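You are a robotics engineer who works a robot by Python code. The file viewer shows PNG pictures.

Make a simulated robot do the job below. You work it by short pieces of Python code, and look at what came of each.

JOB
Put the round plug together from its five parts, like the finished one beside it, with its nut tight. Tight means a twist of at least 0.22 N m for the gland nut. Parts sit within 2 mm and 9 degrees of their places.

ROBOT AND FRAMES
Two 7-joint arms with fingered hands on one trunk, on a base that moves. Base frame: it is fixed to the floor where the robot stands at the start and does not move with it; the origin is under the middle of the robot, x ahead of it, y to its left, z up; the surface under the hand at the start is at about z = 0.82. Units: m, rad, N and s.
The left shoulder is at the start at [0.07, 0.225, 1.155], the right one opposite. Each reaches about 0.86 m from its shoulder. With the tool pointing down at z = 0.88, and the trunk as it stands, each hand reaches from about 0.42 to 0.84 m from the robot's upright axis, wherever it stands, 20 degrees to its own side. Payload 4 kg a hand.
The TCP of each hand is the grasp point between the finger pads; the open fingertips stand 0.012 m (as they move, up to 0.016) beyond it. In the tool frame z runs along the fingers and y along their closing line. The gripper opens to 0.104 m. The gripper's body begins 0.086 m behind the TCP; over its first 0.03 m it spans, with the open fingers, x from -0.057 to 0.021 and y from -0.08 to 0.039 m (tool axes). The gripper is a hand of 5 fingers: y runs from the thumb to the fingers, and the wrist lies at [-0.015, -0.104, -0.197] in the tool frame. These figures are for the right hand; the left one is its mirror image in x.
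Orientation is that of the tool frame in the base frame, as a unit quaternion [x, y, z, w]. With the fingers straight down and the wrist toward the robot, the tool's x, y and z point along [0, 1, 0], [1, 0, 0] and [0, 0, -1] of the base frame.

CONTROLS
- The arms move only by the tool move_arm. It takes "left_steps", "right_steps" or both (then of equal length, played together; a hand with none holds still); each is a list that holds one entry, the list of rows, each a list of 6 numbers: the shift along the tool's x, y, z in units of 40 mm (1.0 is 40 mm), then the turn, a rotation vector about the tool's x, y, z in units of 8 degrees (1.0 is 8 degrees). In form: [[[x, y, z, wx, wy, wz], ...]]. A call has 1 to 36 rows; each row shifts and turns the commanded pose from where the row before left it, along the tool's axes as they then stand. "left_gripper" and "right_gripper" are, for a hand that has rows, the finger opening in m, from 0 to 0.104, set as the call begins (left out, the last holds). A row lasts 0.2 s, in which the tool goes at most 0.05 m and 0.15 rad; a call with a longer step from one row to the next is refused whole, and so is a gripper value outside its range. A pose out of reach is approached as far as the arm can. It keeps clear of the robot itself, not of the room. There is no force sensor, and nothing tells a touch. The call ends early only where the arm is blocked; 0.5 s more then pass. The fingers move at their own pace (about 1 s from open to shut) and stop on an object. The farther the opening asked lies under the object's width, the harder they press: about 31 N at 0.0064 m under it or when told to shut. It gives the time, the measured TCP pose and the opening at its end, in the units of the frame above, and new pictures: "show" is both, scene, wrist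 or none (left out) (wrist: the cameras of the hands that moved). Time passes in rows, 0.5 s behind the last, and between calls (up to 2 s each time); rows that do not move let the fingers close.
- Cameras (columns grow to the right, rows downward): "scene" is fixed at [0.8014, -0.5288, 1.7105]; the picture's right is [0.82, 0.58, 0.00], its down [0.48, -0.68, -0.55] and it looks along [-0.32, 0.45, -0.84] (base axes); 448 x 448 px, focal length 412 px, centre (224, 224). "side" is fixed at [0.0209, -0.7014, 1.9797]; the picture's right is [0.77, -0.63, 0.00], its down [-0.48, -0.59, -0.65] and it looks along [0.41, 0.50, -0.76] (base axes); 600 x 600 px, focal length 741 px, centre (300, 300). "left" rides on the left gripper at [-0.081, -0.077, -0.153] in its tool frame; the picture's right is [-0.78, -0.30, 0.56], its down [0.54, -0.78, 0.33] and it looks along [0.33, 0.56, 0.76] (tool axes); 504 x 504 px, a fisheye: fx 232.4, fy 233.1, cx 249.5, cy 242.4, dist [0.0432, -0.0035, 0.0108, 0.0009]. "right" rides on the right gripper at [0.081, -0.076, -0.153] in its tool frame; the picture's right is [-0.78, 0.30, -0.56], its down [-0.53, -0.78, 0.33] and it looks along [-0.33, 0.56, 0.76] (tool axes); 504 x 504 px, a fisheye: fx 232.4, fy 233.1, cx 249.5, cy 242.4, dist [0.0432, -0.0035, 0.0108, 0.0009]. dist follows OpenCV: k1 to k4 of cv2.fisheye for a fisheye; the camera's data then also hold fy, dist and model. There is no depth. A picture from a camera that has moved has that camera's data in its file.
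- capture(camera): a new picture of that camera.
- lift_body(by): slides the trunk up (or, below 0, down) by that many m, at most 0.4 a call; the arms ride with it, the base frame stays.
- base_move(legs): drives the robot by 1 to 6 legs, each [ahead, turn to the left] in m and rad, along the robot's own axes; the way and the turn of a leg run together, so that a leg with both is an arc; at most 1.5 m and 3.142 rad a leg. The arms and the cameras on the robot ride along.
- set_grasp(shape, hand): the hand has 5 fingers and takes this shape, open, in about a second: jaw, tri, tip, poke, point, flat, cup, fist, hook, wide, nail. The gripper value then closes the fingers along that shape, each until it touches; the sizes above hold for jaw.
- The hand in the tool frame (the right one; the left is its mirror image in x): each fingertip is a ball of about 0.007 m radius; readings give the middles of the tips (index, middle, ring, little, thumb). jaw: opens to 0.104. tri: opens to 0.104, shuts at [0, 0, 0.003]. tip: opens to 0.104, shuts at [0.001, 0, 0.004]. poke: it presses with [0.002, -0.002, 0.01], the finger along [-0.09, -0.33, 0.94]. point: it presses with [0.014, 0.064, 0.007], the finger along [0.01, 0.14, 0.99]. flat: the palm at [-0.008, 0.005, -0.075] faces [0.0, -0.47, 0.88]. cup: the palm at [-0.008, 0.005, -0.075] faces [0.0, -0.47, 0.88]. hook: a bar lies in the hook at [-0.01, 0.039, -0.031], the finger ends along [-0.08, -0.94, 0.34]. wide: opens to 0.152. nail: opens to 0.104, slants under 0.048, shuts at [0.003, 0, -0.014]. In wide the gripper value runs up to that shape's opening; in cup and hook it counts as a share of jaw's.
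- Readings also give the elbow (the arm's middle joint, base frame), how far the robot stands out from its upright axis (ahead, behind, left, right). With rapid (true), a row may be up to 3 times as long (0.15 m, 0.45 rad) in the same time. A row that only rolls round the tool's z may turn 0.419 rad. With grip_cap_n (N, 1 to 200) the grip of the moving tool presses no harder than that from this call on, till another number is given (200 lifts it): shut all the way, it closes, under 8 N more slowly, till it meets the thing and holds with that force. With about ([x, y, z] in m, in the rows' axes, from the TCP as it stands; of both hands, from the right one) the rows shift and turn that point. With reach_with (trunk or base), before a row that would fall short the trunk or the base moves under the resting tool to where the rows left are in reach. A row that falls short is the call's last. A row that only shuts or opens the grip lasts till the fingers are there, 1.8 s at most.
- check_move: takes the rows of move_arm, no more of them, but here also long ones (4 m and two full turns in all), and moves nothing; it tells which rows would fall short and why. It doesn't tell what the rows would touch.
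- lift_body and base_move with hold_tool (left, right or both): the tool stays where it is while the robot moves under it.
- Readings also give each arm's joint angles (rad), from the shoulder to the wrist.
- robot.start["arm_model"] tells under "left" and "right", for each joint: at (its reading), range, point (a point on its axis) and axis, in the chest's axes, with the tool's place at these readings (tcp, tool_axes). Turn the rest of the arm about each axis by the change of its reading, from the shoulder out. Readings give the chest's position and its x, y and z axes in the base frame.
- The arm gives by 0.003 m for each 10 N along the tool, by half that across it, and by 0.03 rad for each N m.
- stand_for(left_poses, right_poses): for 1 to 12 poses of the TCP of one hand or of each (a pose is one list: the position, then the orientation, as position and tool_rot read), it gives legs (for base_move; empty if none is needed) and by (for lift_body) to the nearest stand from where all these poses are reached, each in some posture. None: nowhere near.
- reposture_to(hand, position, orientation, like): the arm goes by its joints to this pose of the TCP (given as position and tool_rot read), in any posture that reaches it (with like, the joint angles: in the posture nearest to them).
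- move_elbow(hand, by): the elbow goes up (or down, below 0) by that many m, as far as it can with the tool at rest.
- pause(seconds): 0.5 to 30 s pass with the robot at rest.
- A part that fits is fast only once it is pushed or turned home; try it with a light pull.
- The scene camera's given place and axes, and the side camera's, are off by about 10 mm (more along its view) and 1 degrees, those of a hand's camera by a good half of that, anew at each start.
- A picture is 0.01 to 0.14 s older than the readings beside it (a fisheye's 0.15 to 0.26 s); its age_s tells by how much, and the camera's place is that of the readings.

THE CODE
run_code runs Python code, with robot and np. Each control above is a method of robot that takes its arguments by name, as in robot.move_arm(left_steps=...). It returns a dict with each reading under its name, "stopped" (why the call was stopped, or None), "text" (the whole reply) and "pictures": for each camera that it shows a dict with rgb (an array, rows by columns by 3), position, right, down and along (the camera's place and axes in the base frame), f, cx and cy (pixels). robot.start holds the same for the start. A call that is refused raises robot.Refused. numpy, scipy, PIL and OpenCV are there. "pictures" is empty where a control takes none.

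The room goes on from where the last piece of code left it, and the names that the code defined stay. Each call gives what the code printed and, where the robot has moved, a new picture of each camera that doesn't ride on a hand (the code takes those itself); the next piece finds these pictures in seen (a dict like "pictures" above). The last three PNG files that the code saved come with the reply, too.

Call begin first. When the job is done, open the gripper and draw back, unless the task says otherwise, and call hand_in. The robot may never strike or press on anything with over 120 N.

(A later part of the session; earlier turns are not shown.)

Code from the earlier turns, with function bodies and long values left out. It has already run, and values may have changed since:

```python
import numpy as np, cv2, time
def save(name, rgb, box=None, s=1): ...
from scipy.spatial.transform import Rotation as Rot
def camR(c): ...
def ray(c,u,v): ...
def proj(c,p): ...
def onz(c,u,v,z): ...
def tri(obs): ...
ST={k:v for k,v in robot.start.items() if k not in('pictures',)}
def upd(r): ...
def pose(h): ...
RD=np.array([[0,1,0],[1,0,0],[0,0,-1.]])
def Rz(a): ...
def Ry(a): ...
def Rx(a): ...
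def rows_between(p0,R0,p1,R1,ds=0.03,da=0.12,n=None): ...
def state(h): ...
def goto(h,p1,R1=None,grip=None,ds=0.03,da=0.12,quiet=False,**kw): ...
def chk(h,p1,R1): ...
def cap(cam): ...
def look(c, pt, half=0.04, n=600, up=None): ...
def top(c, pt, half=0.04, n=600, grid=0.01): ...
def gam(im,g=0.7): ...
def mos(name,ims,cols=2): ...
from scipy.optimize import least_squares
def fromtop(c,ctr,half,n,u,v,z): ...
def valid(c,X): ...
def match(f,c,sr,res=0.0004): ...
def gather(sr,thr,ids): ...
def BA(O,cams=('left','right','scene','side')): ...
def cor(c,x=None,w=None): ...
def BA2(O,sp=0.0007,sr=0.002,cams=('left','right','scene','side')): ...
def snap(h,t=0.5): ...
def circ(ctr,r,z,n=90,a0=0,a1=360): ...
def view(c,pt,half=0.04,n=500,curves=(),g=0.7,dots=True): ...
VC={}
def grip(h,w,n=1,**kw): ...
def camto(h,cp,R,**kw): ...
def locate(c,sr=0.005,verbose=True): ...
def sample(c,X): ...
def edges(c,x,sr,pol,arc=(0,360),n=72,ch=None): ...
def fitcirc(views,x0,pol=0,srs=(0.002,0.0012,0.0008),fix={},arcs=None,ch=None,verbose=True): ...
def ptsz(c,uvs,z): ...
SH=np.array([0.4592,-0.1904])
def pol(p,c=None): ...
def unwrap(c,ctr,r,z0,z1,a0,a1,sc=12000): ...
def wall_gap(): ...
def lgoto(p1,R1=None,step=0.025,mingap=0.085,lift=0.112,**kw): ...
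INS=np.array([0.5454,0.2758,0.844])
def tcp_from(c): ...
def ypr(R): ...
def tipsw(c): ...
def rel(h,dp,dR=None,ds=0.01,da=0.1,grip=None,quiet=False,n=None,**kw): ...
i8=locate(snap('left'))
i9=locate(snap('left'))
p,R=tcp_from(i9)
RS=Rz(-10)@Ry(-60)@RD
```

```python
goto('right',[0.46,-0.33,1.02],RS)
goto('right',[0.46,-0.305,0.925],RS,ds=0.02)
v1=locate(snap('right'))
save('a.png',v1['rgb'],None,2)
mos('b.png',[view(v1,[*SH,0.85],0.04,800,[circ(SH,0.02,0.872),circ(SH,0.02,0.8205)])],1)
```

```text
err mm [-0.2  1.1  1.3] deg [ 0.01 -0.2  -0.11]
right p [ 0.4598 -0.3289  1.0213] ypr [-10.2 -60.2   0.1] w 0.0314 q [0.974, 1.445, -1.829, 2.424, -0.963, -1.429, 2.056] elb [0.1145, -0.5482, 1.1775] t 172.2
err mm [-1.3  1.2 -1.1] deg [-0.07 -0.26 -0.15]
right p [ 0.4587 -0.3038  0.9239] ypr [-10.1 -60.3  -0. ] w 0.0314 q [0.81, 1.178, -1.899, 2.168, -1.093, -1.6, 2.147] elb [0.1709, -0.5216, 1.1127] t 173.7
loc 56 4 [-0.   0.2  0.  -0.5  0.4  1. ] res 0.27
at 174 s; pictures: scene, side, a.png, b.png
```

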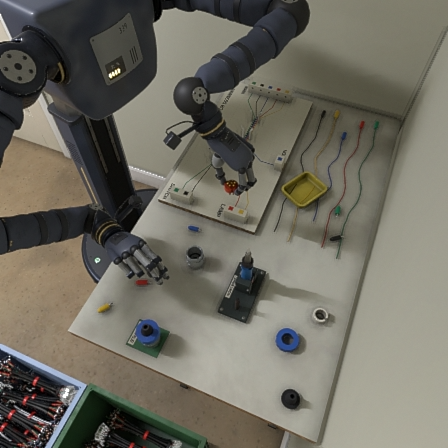

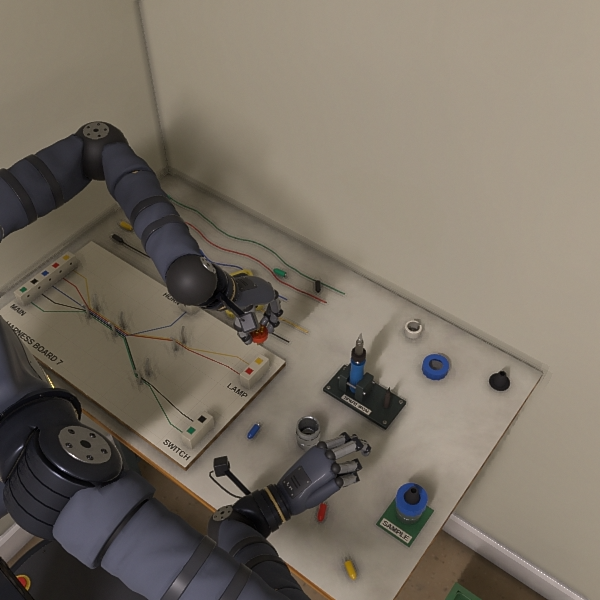

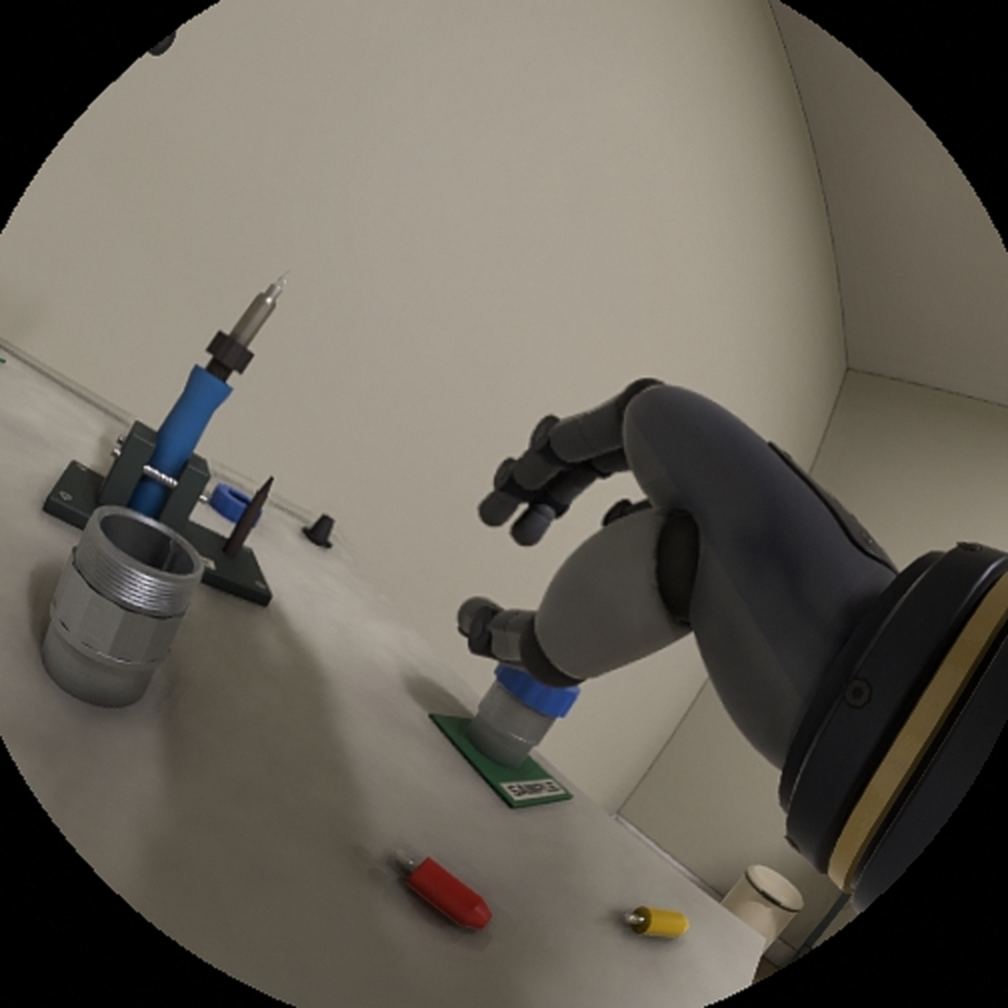

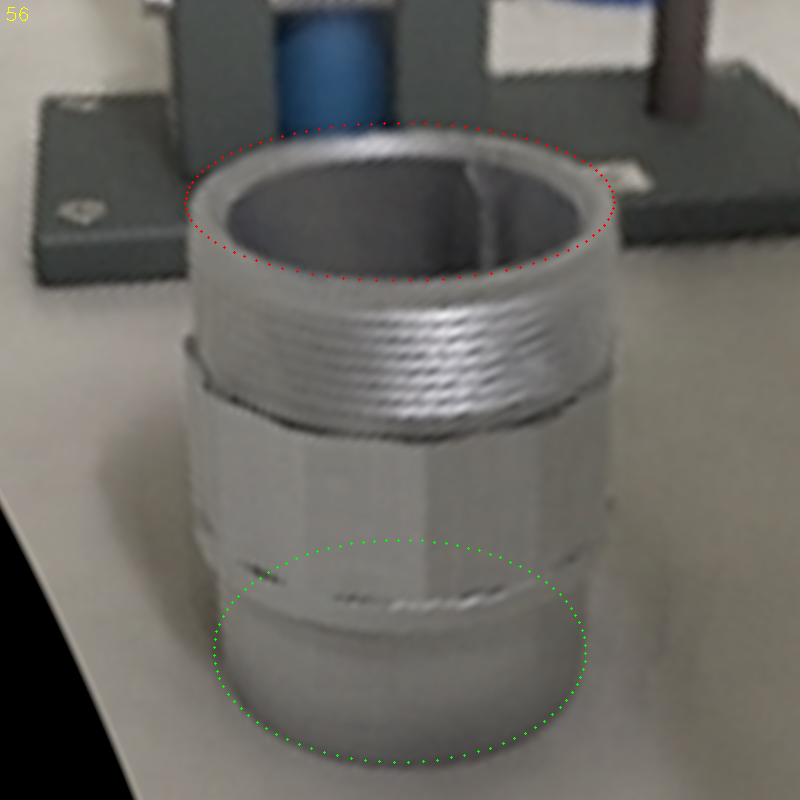

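```python
goto('right',[0.425,-0.305,0.905],RS,ds=0.02)
goto('left',[0.46,-0.19,0.97],Rz(24)@RD,ds=0.02)
goto('left',[0.461,-0.1895,0.915],Rz(24)@RD,ds=0.015)
a=locate(snap('left')); b=locate(cap('right')); p,R=tcp_from(a); print(p,ypr(R),ST['left_fingertips'])
mos('b.png',[view(c,[*SH,0.89],0.05,750,[circ(SH,0.02,0.872),tipsw(a)]) for c in(a,b)],2)
```

```text
err mm [ 0.3 -1.8  1.3] deg [-0.02 -0.18  0.45]
right p [ 0.4253 -0.3068  0.9063] ypr [ -9.6 -60.2   0. ] w 0.0314 q [0.763, 1.18, -1.976, 2.166, -1.176, -1.677, 2.182] elb [0.163, -0.5228, 1.1078] t 175.0
err mm [ 0.3 -0.5 -0.1] deg [0.   0.   0.08]
left p [ 0.4603 -0.1905  0.9699] ypr [24.1  0.   0. ] w 0.0251 q [1.499, -0.358, -1.655, 1.314, 0.955, -1.815, 2.047] elb [0.3717, 0.0896, 1.1925] t 177.1
err mm [1.  0.9 0.3] deg [-0.16 -0.03  0.08]
left p [ 0.462  -0.1886  0.9153] ypr [24.1  0.  -0.2] w 0.0251 q [1.33, -0.353, -1.67, 1.276, 0.785, -1.794, 2.026] elb [0.3646, 0.0928, 1.1426] t 178.2
loc 57 7 [-0.1 -1.2  0.7 -1.  -0.9 -0.1] res 0.24
few features 2
[ 0.4612 -0.189   0.9158] [24.02 -0.   -0.18] [[-0.009, 0.0181, 0.0046], [0.0094, 0.0189, 0.0043], [0.0255, -0.0035, -0.0657], [0.0369, -0.0054, -0.0711], [0.0009, -0.0233, 0.0033]]
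at 179 s; pictures: scene, side, b.png
```

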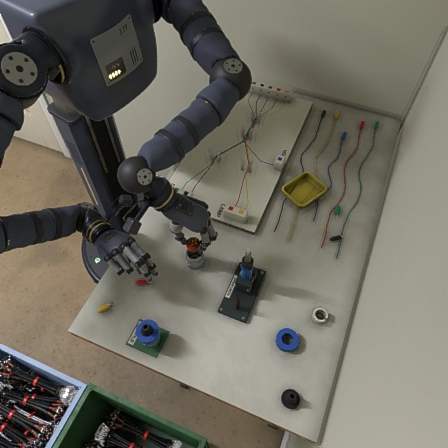

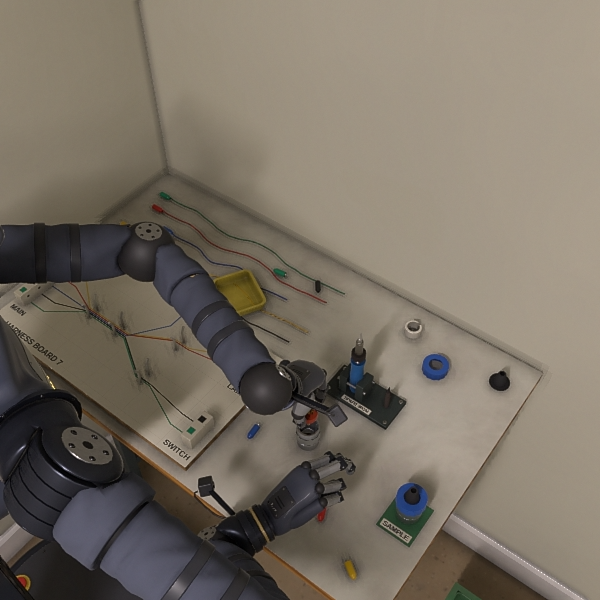

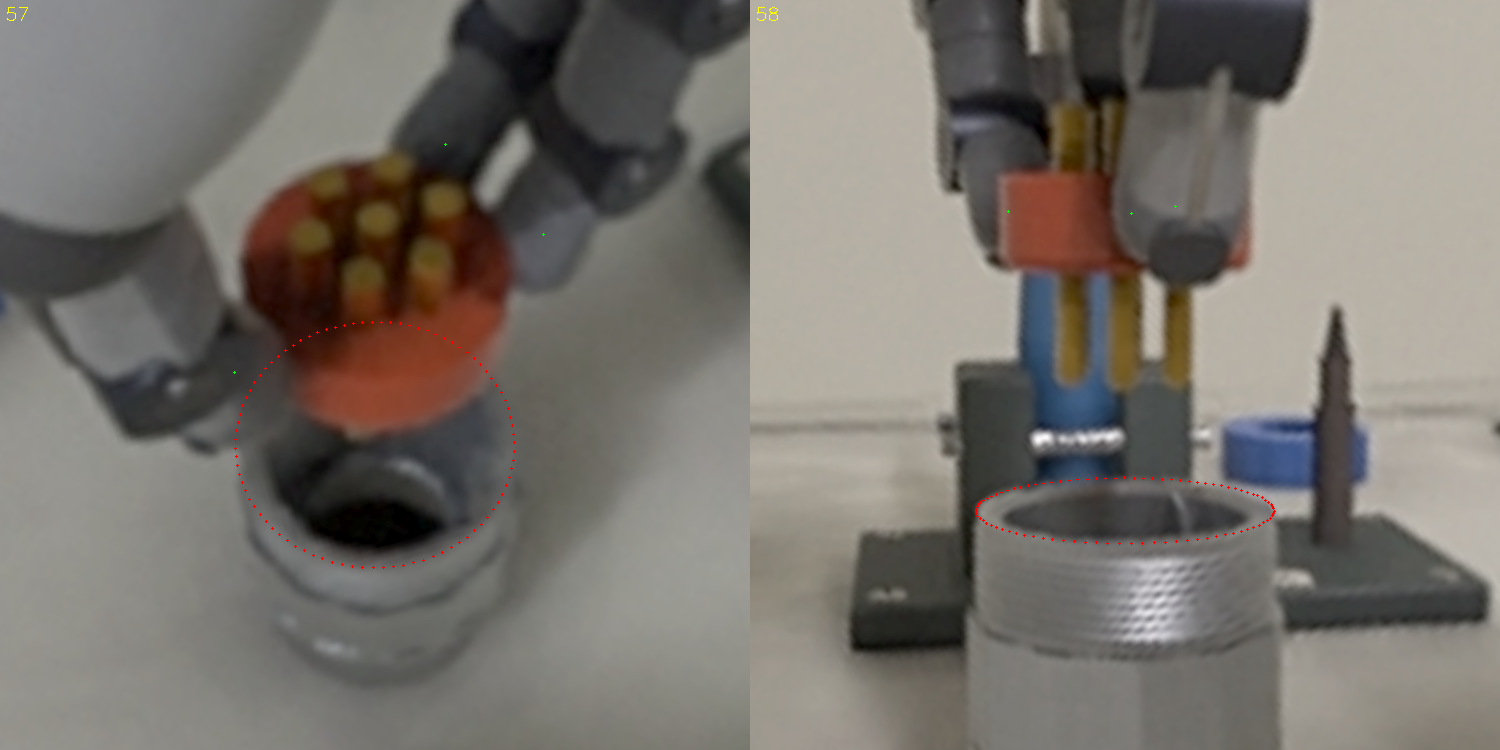

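```python
goto('left',[0.47,-0.115,0.915],Rz(24)@RD,ds=0.015,quiet=True)
goto('left',[0.47,-0.115,0.853],Rz(24)@RD,ds=0.012)
a=locate(snap('left')); b=locate(cap('right')); p,R=tcp_from(a); print(p,ypr(R),ST['left_fingertips'])
save('a.png',b['rgb'],None,2)
mos('b.png',[view(c,[0.47,-0.115,0.84],0.04,750,[circ([0.468,-0.116],0.008,0.8205),tipsw(a)]) for c in(a,b)],2)
```

```text
err mm [ 0.9  0.1 -1.3] deg [ 0.32 -0.35  0.08]
left p [ 0.4709 -0.1149  0.8517] ypr [24.1 -0.4  0.2] w 0.0251 q [1.176, -0.126, -1.686, 1.466, 0.606, -1.777, 2.021] elb [0.3695, 0.1648, 1.0868] t 182.0
loc 59 8 [ 0.  -0.   1.6  0.  -0.7 -1.3] res 0.2
few features 2
[ 0.471  -0.1155  0.853 ] [23.98 -0.46  0.07] [[-0.009, 0.0181, 0.0046], [0.0094, 0.0189, 0.0043], [0.0255, -0.0035, -0.0657], [0.0369, -0.0054, -0.0711], [0.0009, -0.0233, 0.0033]]
at 182 s; pictures: scene, side, a.png, b.png
```

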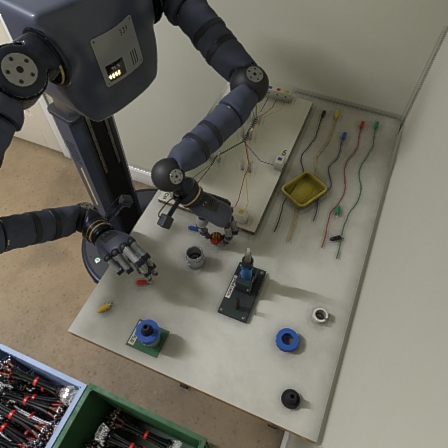

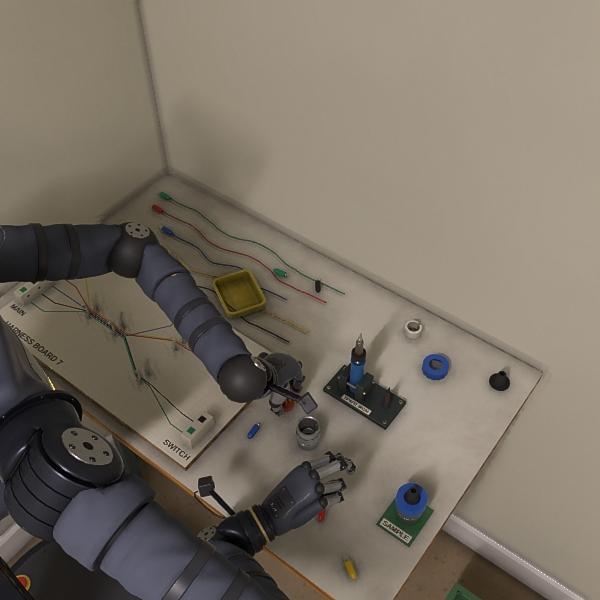

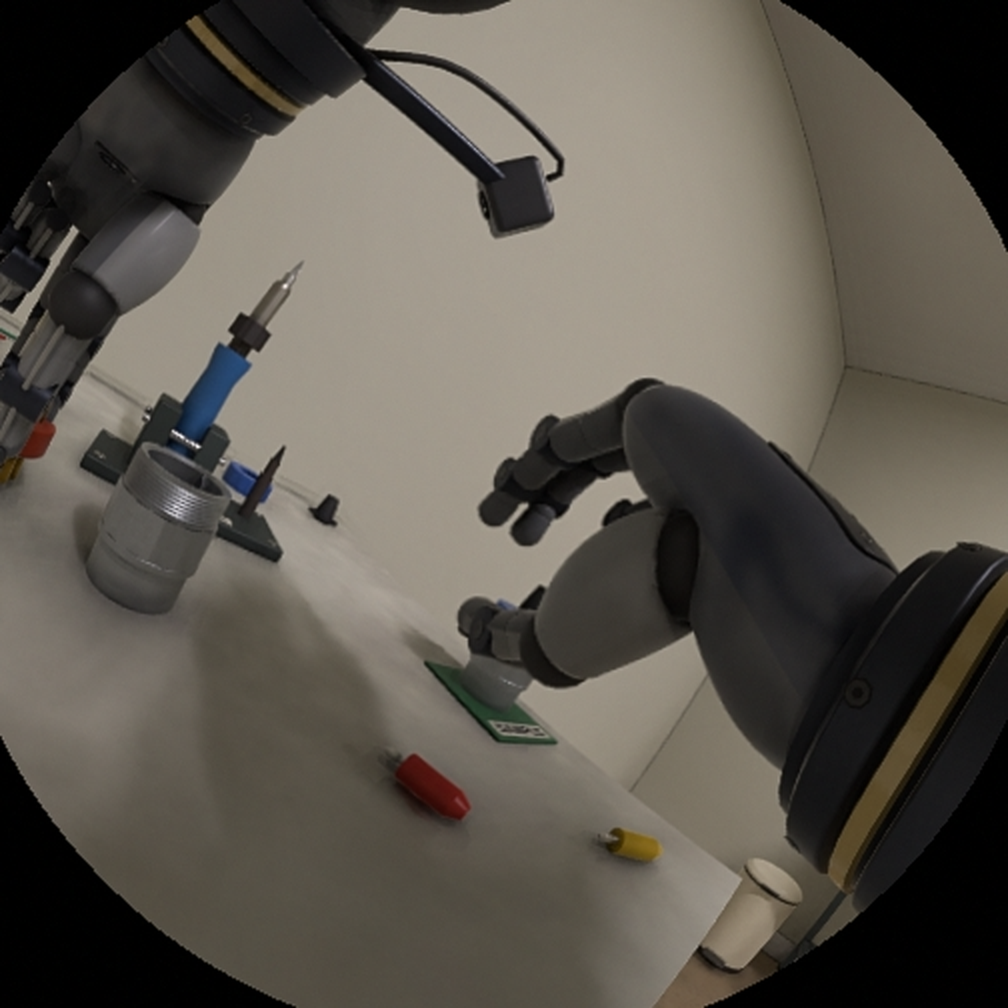

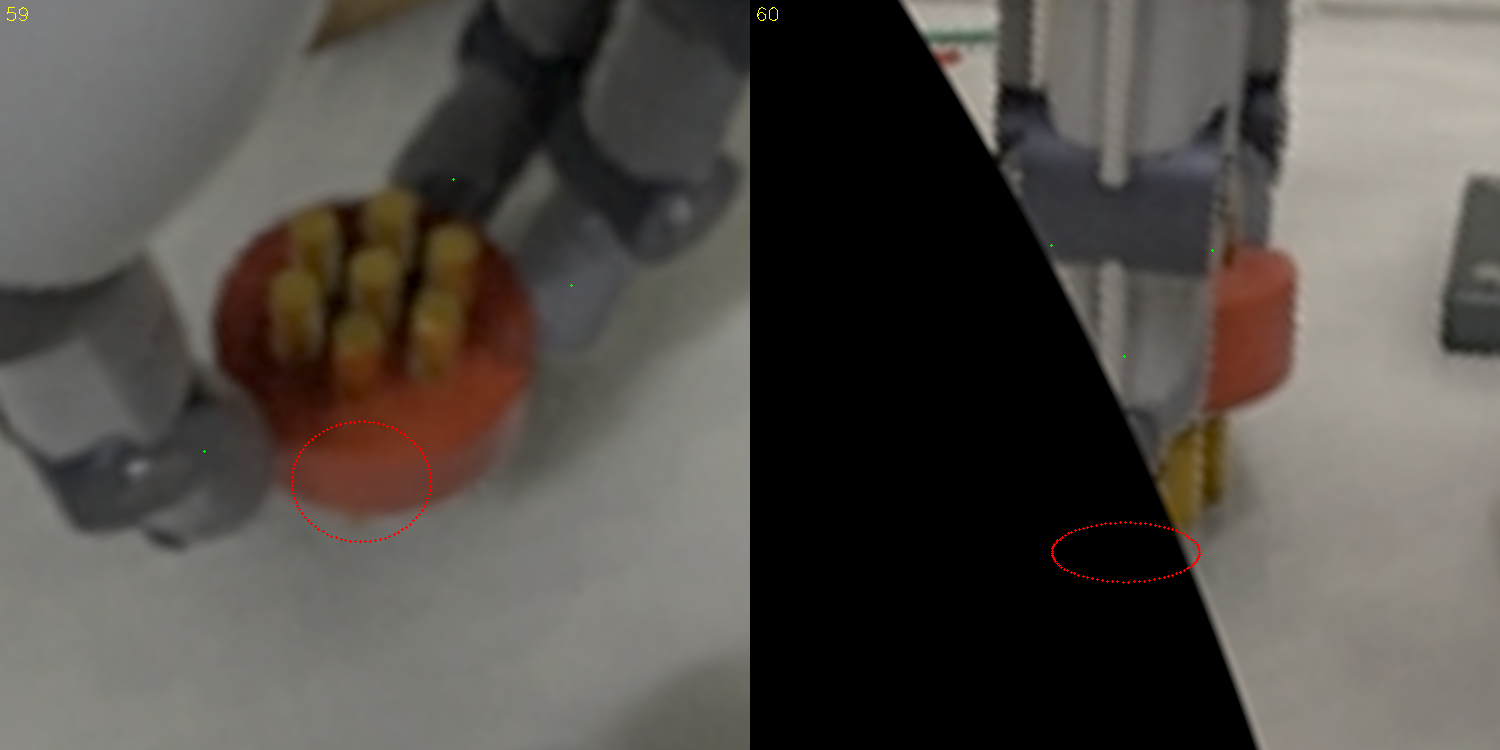

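```python
goto('right',[0.43,-0.285,0.905],Rz(0)@Ry(-60)@RD,ds=0.02,quiet=True)
b0=snap('right')
rel('left',[0,0,-0.0045],ds=0.0015)
a=locate(snap('left')); b=locate(cap('right')); p,R=tcp_from(a); print(p,ypr(R),ST['left_fingertips'])
mos('b.png',[view(c,[0.47,-0.115,0.84],0.04,750,[circ([0.468,-0.116],0.008,0.8205),tipsw(a)]) for c in(b0,b)],2)
```

```text
left p [ 0.4715 -0.1134  0.8471] ypr [24.1 -0.4  0.2] w 0.0256 q [1.169, -0.126, -1.691, 1.461, 0.599, -1.77, 2.023] elb [0.3673, 0.1641, 1.0844] t 184.7
loc 62 9 [ 0.1 -0.2  0.1 -0.5  0.2 -1.1] res 0.27
few features 1
[ 0.4709 -0.1152  0.849 ] [23.98 -0.4   0.07] [[-0.009, 0.0181, 0.0046], [0.0101, 0.0179, 0.0038], [0.0255, -0.0035, -0.0657], [0.0369, -0.0054, -0.0711], [-0.0004, -0.0224, 0.0037]]
at 185 s; pictures: scene, side, b.png
```

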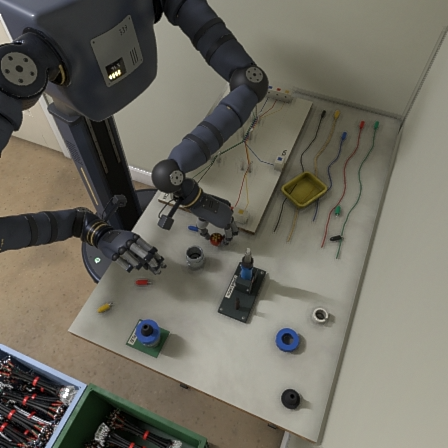

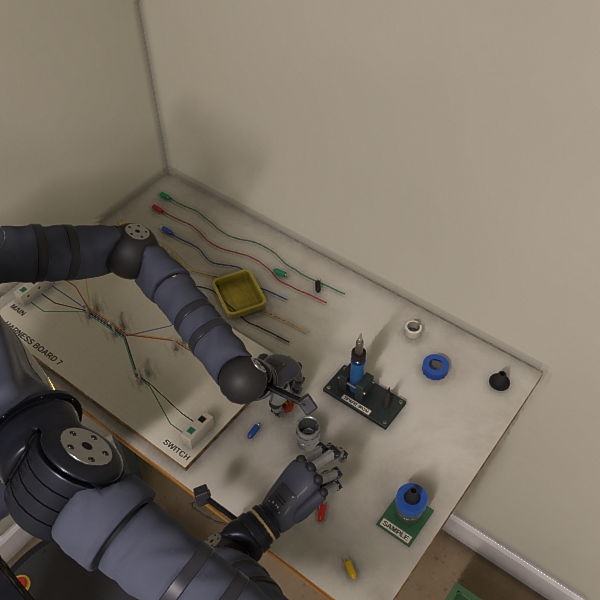

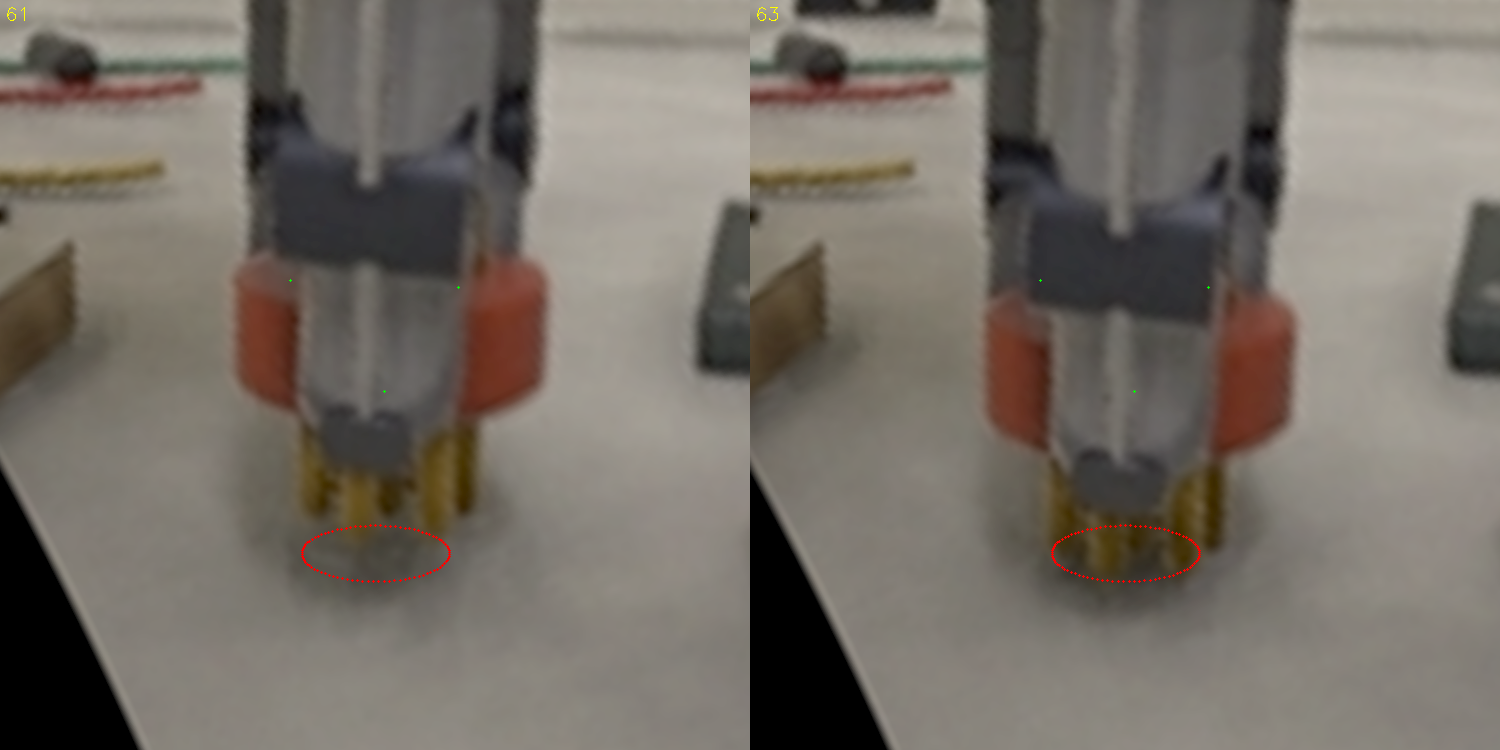

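```python
rel('left',[0,0,-0.0005],quiet=True)
grip('left',0.0,n=3,grip_cap_n=3); a1=snap('left'); b1=cap('right'); print(ST['left_fingertips'])
grip('left',0.040); a2=snap('left'); b2=cap('right'); print(ST['left_fingertips'])
rel('left',[0,0,0.003],ds=0.0015); a3=snap('left'); b3=cap('right')
mos('b.png',[view(c,[0.47,-0.115,0.84],0.035,500,[circ([0.468,-0.116],0.008,0.8205)]) for c in(a1,a2,a3,b1,b2,b3)],3)
```

```text
[[-0.009, 0.0181, 0.0046], [0.0086, 0.0192, 0.0034], [0.0253, -0.0055, -0.0627], [0.0365, -0.0074, -0.0674], [0.0007, -0.0238, 0.0024]]
[[-0.009, 0.0271, 0.0037], [0.0086, 0.0267, 0.0038], [0.0253, -0.0072, -0.0554], [0.0365, -0.0079, -0.0624], [0.0, -0.029, 0.0024]]
left p [ 0.4709 -0.1148  0.8498] ypr [24.1 -0.4 -0. ] w 0.0397 q [1.173, -0.124, -1.688, 1.468, 0.6, -1.775, 2.021] elb [0.3684, 0.1643, 1.0864] t 190.1
at 191 s; pictures: scene, side, b.png
```

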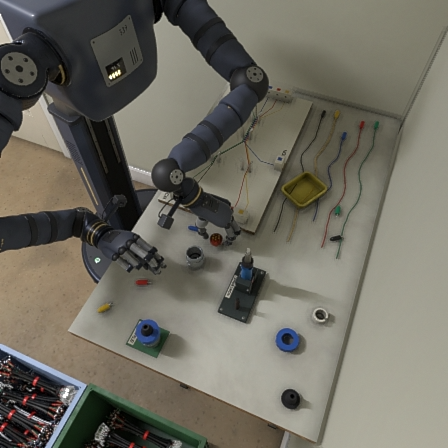

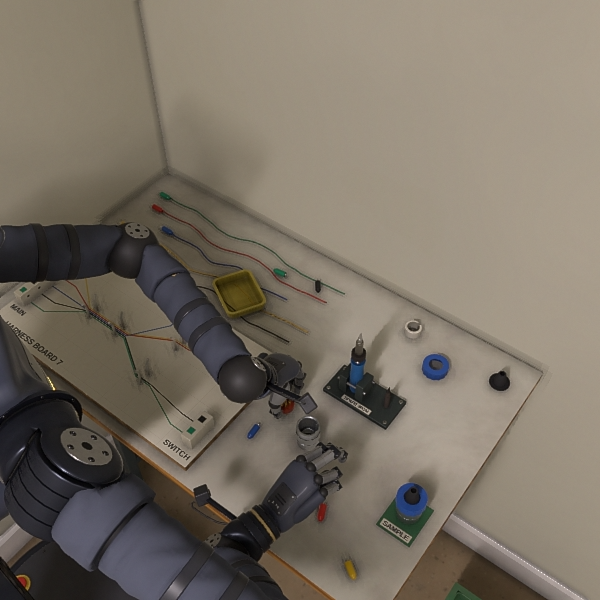

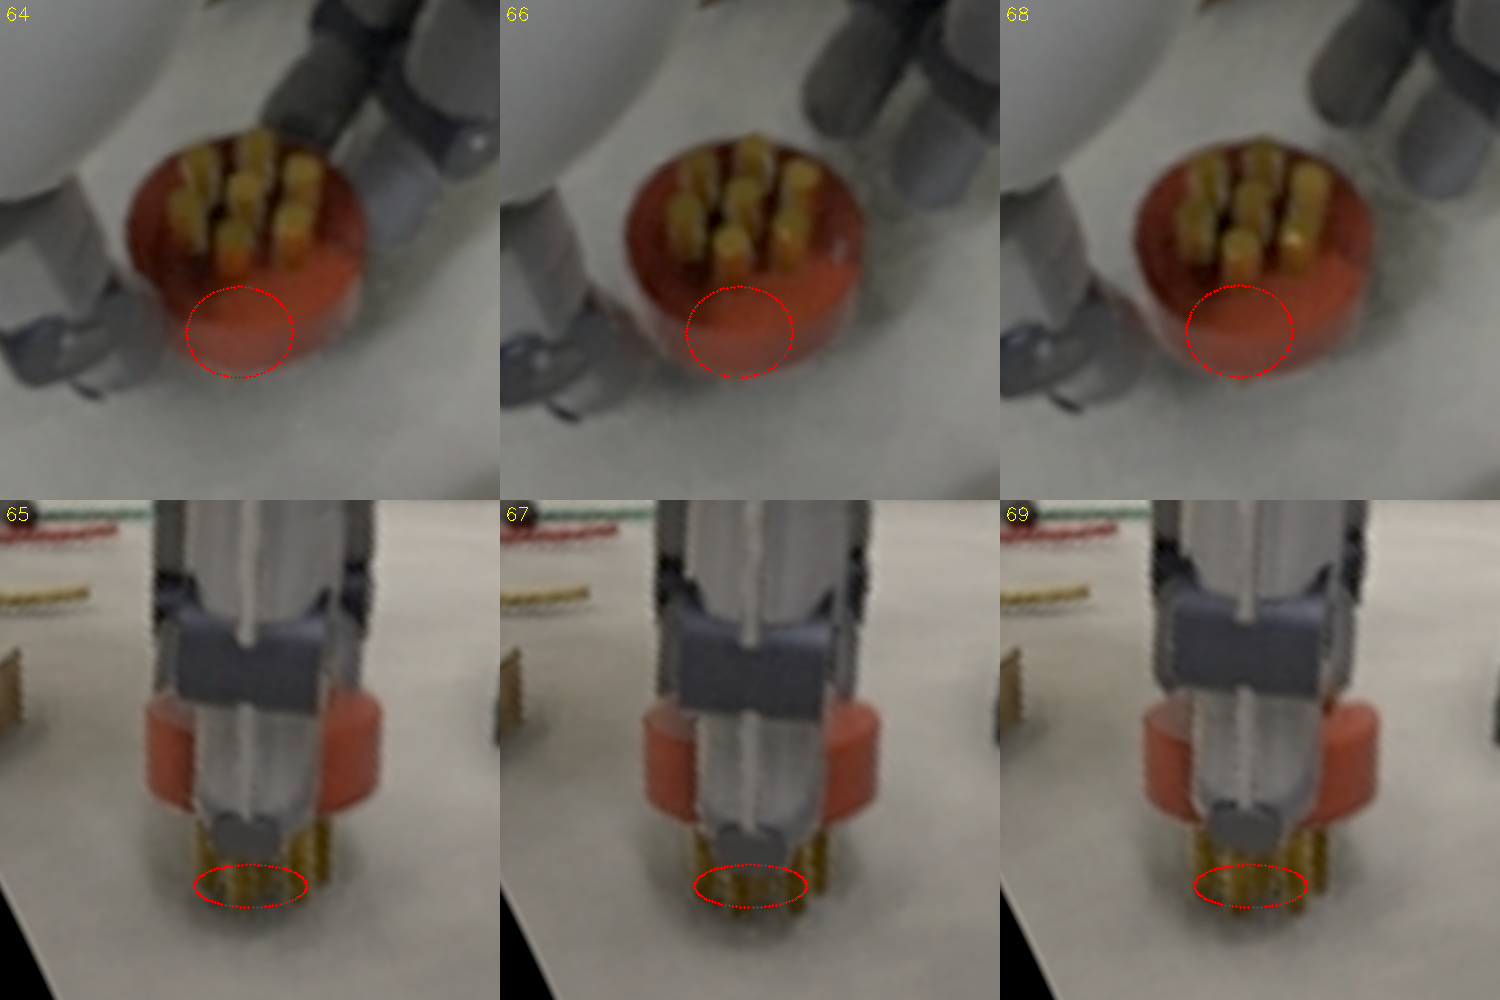

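```python
rel('left',[0,0,-0.0013],quiet=True)
grip('left',0.0,grip_cap_n=4); grip('left',0.0,n=3); a1=snap('left'); b1=cap('right'); print(ST['left_fingertips'],ST['left_gripper_width'])
rel('left',[0,0,0.012],ds=0.003); a2=snap('left'); b2=cap('right');print(ST['left_fingertips'])
mos('b.png',[view(c,[0.47,-0.115,0.845],0.035,600,[circ([0.468,-0.116],0.008,0.8185)]) for c in(a1,a2,b1,b2)],2)
```

```text
[[-0.0094, 0.0188, 0.005], [0.0091, 0.0187, 0.0035], [0.0251, -0.0054, -0.0627], [0.0373, -0.0068, -0.0672], [-0.0003, -0.023, 0.0028]] 0.0258
left p [ 0.471  -0.1159  0.861 ] ypr [24.1 -0.4  0.2] w 0.0258 q [1.185, -0.124, -1.669, 1.48, 0.611, -1.794, 2.014] elb [0.3692, 0.1638, 1.0881] t 194.7
[[-0.0094, 0.0188, 0.005], [0.0091, 0.0187, 0.0035], [0.0251, -0.0054, -0.0627], [0.0373, -0.0068, -0.0672], [-0.0003, -0.023, 0.0028]]
at 195 s; pictures: scene, side, b.png
```

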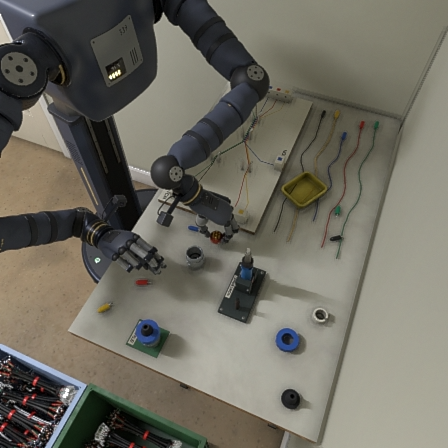

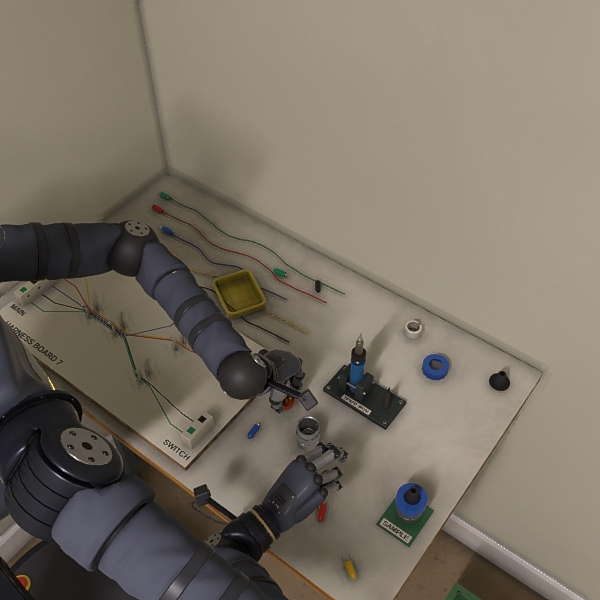

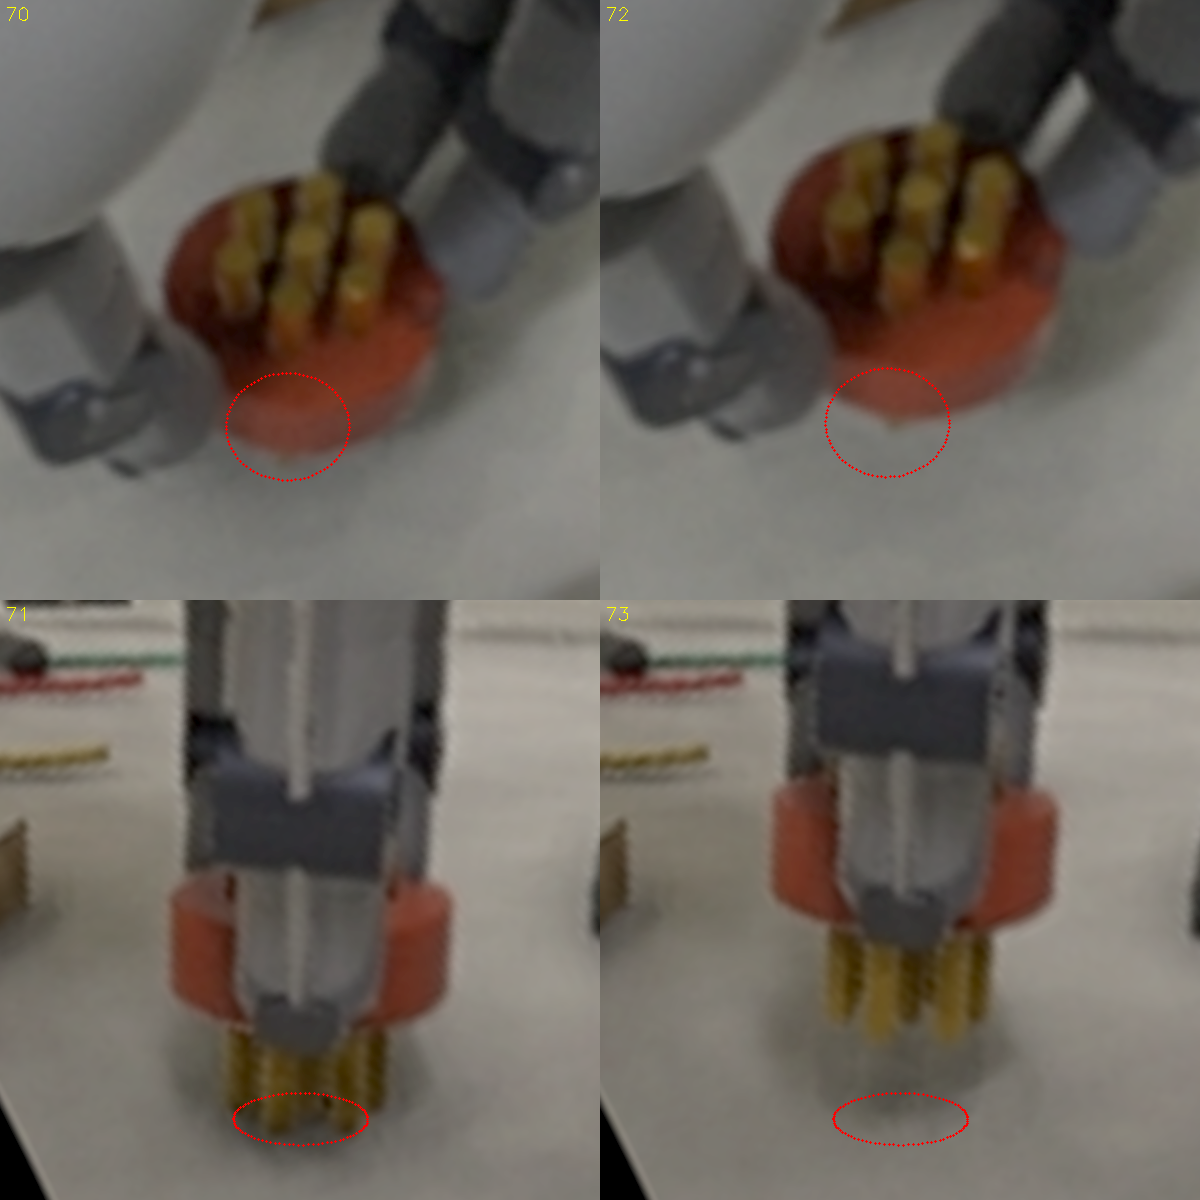

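```python
goto('right',[0.445,-0.305,0.902],RS,ds=0.02,quiet=True)
rel('left',[0,0,0.055],ds=0.012,quiet=True)
goto('left',[0.4605,-0.1900,0.912],Rz(24)@RD,ds=0.015)
a=locate(snap('left')); b=locate(cap('right')); p,R=tcp_from(a); print(p,ypr(R),ST['left_fingertips'])
mos('b.png',[view(c,[*SH,0.89],0.04,800,[circ(SH,0.02,0.872),tipsw(a)]) for c in(a,b)],2)
```

```text
err mm [-0.6  0.4  0.8] deg [-0.38 -0.16  0.08]
left p [ 0.4599 -0.1896  0.9128] ypr [24.1  0.  -0.4] w 0.0258 q [1.237, -0.347, -1.59, 1.278, 0.653, -1.845, 1.965] elb [0.3578, 0.094, 1.1149] t 198.9
loc 74 7 [ 0.1 -0.6 -0.1 -0.9 -0.3 -0.6] res 0.2
few features 2
[ 0.4605 -0.1897  0.9134] [24.    0.03 -0.57] [[-0.0094, 0.0188, 0.005], [0.0091, 0.0187, 0.0035], [0.0251, -0.0054, -0.0627], [0.0373, -0.0068, -0.0672], [-0.0003, -0.023, 0.0028]]
at 199 s; pictures: scene, side, b.png
```

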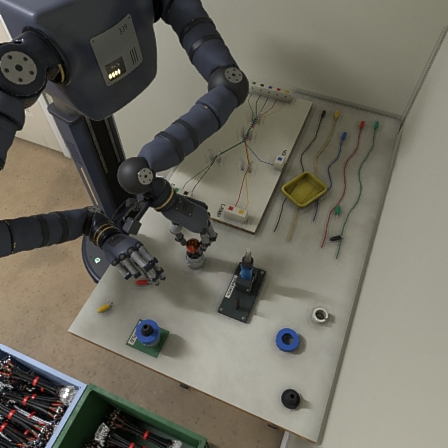

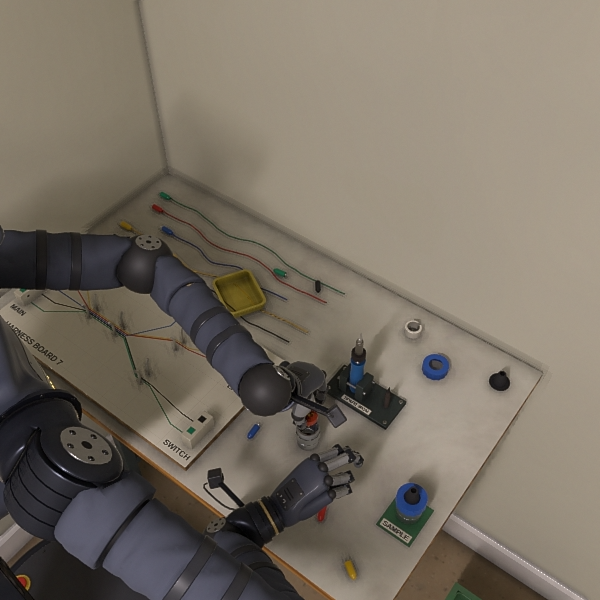

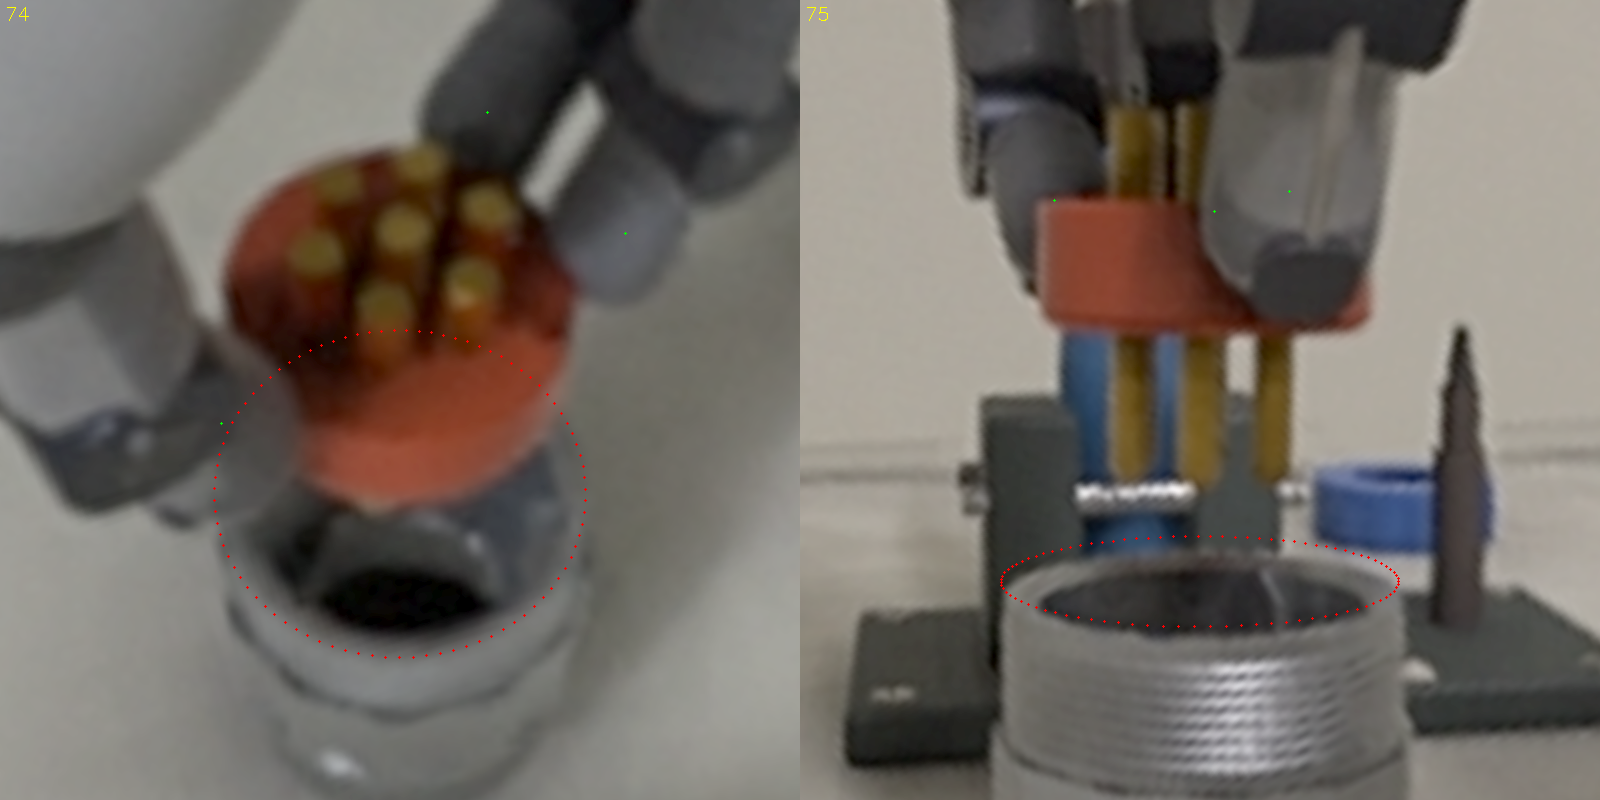

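```python
def avg(h,n=4):
    cs=[cap(h) for _ in range(n)]; c=cs[-1]; c['rgb']=np.mean([x['rgb'] for x in cs],0).round().astype(np.uint8); return c
a=locate(avg('left')); b=avg('right')
def ins_pts(x,ztop=0.009,zend=-0.0275):
    Rm=Rot.from_rotvec([x[3],x[4],0]).as_matrix()@Rz(np.degrees(x[5]))
    xy=np.array([[0,0]]+[[0.0079*np.cos(np.radians(30+60*k)),0.0079*np.sin(np.radians(30+60*k))] for k in range(6)])
    T=np.c_[xy,np.full(7,ztop)]@Rm.T+x[:3]; E=np.c_[xy,np.full(7,zend)]@Rm.T+x[:3]
    return T,E,Rm
def ins_curves(x):
    T,E,Rm=ins_pts(x)
    return [circ([0,0],0.0163,0)@Rm.T+x[:3],circ([0,0],0.0163,-0.011)@Rm.T+x[:3],np.r_[T,E],np.array([[r,s,0] for r in np.linspace(.0132,.0163,6) for s in(-.003,.003)])@Rm.T+x[:3]]
x=np.array([0.459,-0.1906,0.9105,0,0,np.radians(-25.7)])
mos('b.png',[view(c,[*SH,0.897],0.03,800,ins_curves(x)) for c in(a,b)],2)
```

```text
loc 79 7 [ 0.1 -0.6 -0.1 -0.9 -0.2 -0.7] res 0.21
at 199 s; pictures: b.png
```

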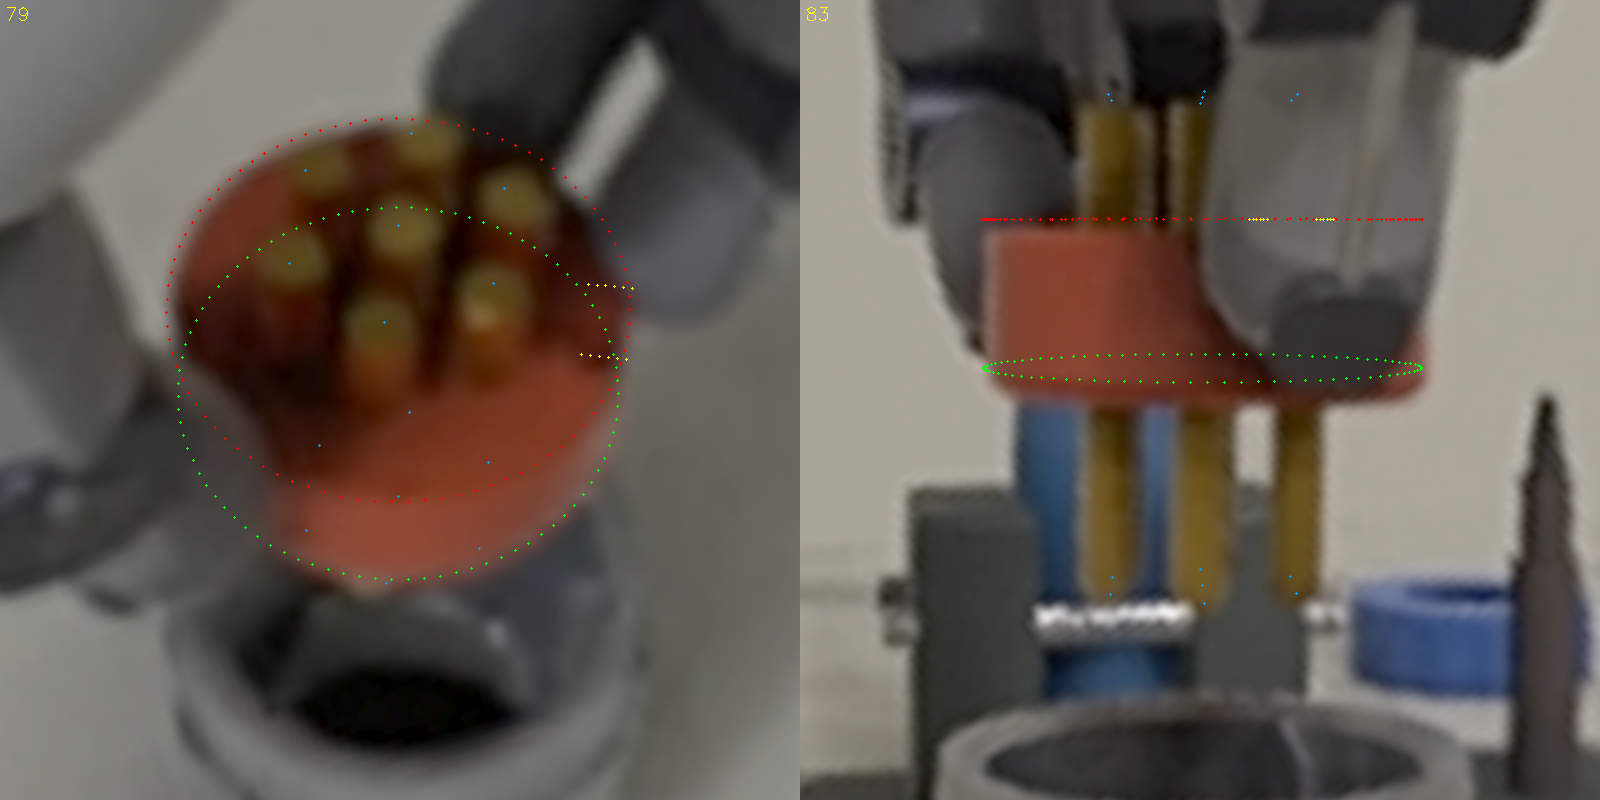

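```python
va,vb=VC[a['id']],VC[b['id']]
obsT=np.array([(405,228),(513,198),(431,143),(320,172),(292,265),(380,327),(494,295)])
def fun(x):
    T,E,Rm=ins_pts(x); r=[(proj(va,T)-obsT).ravel()/2]
    r.append([(proj(va,E[4+1])[0]-364)/4])
    pe=proj(vb,E); pt=proj(vb,T)
    r.append([(pe[[2,3],0].mean()-310)/2,(pe[[0,1,4],0].mean()-400)/2,(pe[[5,6],0].mean()-497)/2,(pt[[2,3],0].mean()-314)/2,(pt[[2,3],1].mean()-103)/10])
    return np.concatenate(r)
print(proj(va,ins_pts(x)[0]).round(0),proj(va,ins_pts(x)[1]).round(0))
s=least_squares(fun,x,x_scale=0.001); print(s.x[:3],np.degrees(s.x[3:]),s.fun.round(1))
xi=s.x
mos('b.png',[view(c,[*SH,0.897],0.03,800,ins_curves(xi)) for c in(a,b)],2)
```

```text
[[398. 225.]
 [504. 188.]
 [411. 133.]
 [305. 170.]
 [289. 263.]
 [384. 322.]
 [493. 283.]] [[398. 496.]
 [488. 462.]
 [409. 412.]
 [319. 445.]
 [306. 530.]
 [386. 583.]
 [479. 548.]]
[ 0.4591 -0.1908  0.91  ] [  0.3058   1.8164 -30.0234] [-0.1  1.8  0.6  2.5 -2.3 -0.8 -1.1 -1.5  0.7 -2.2  1.1 -0.4  0.2  0.6  1.5  0.7  1.1 -1.8  0.   0.2]
at 199 s; pictures: b.png
```

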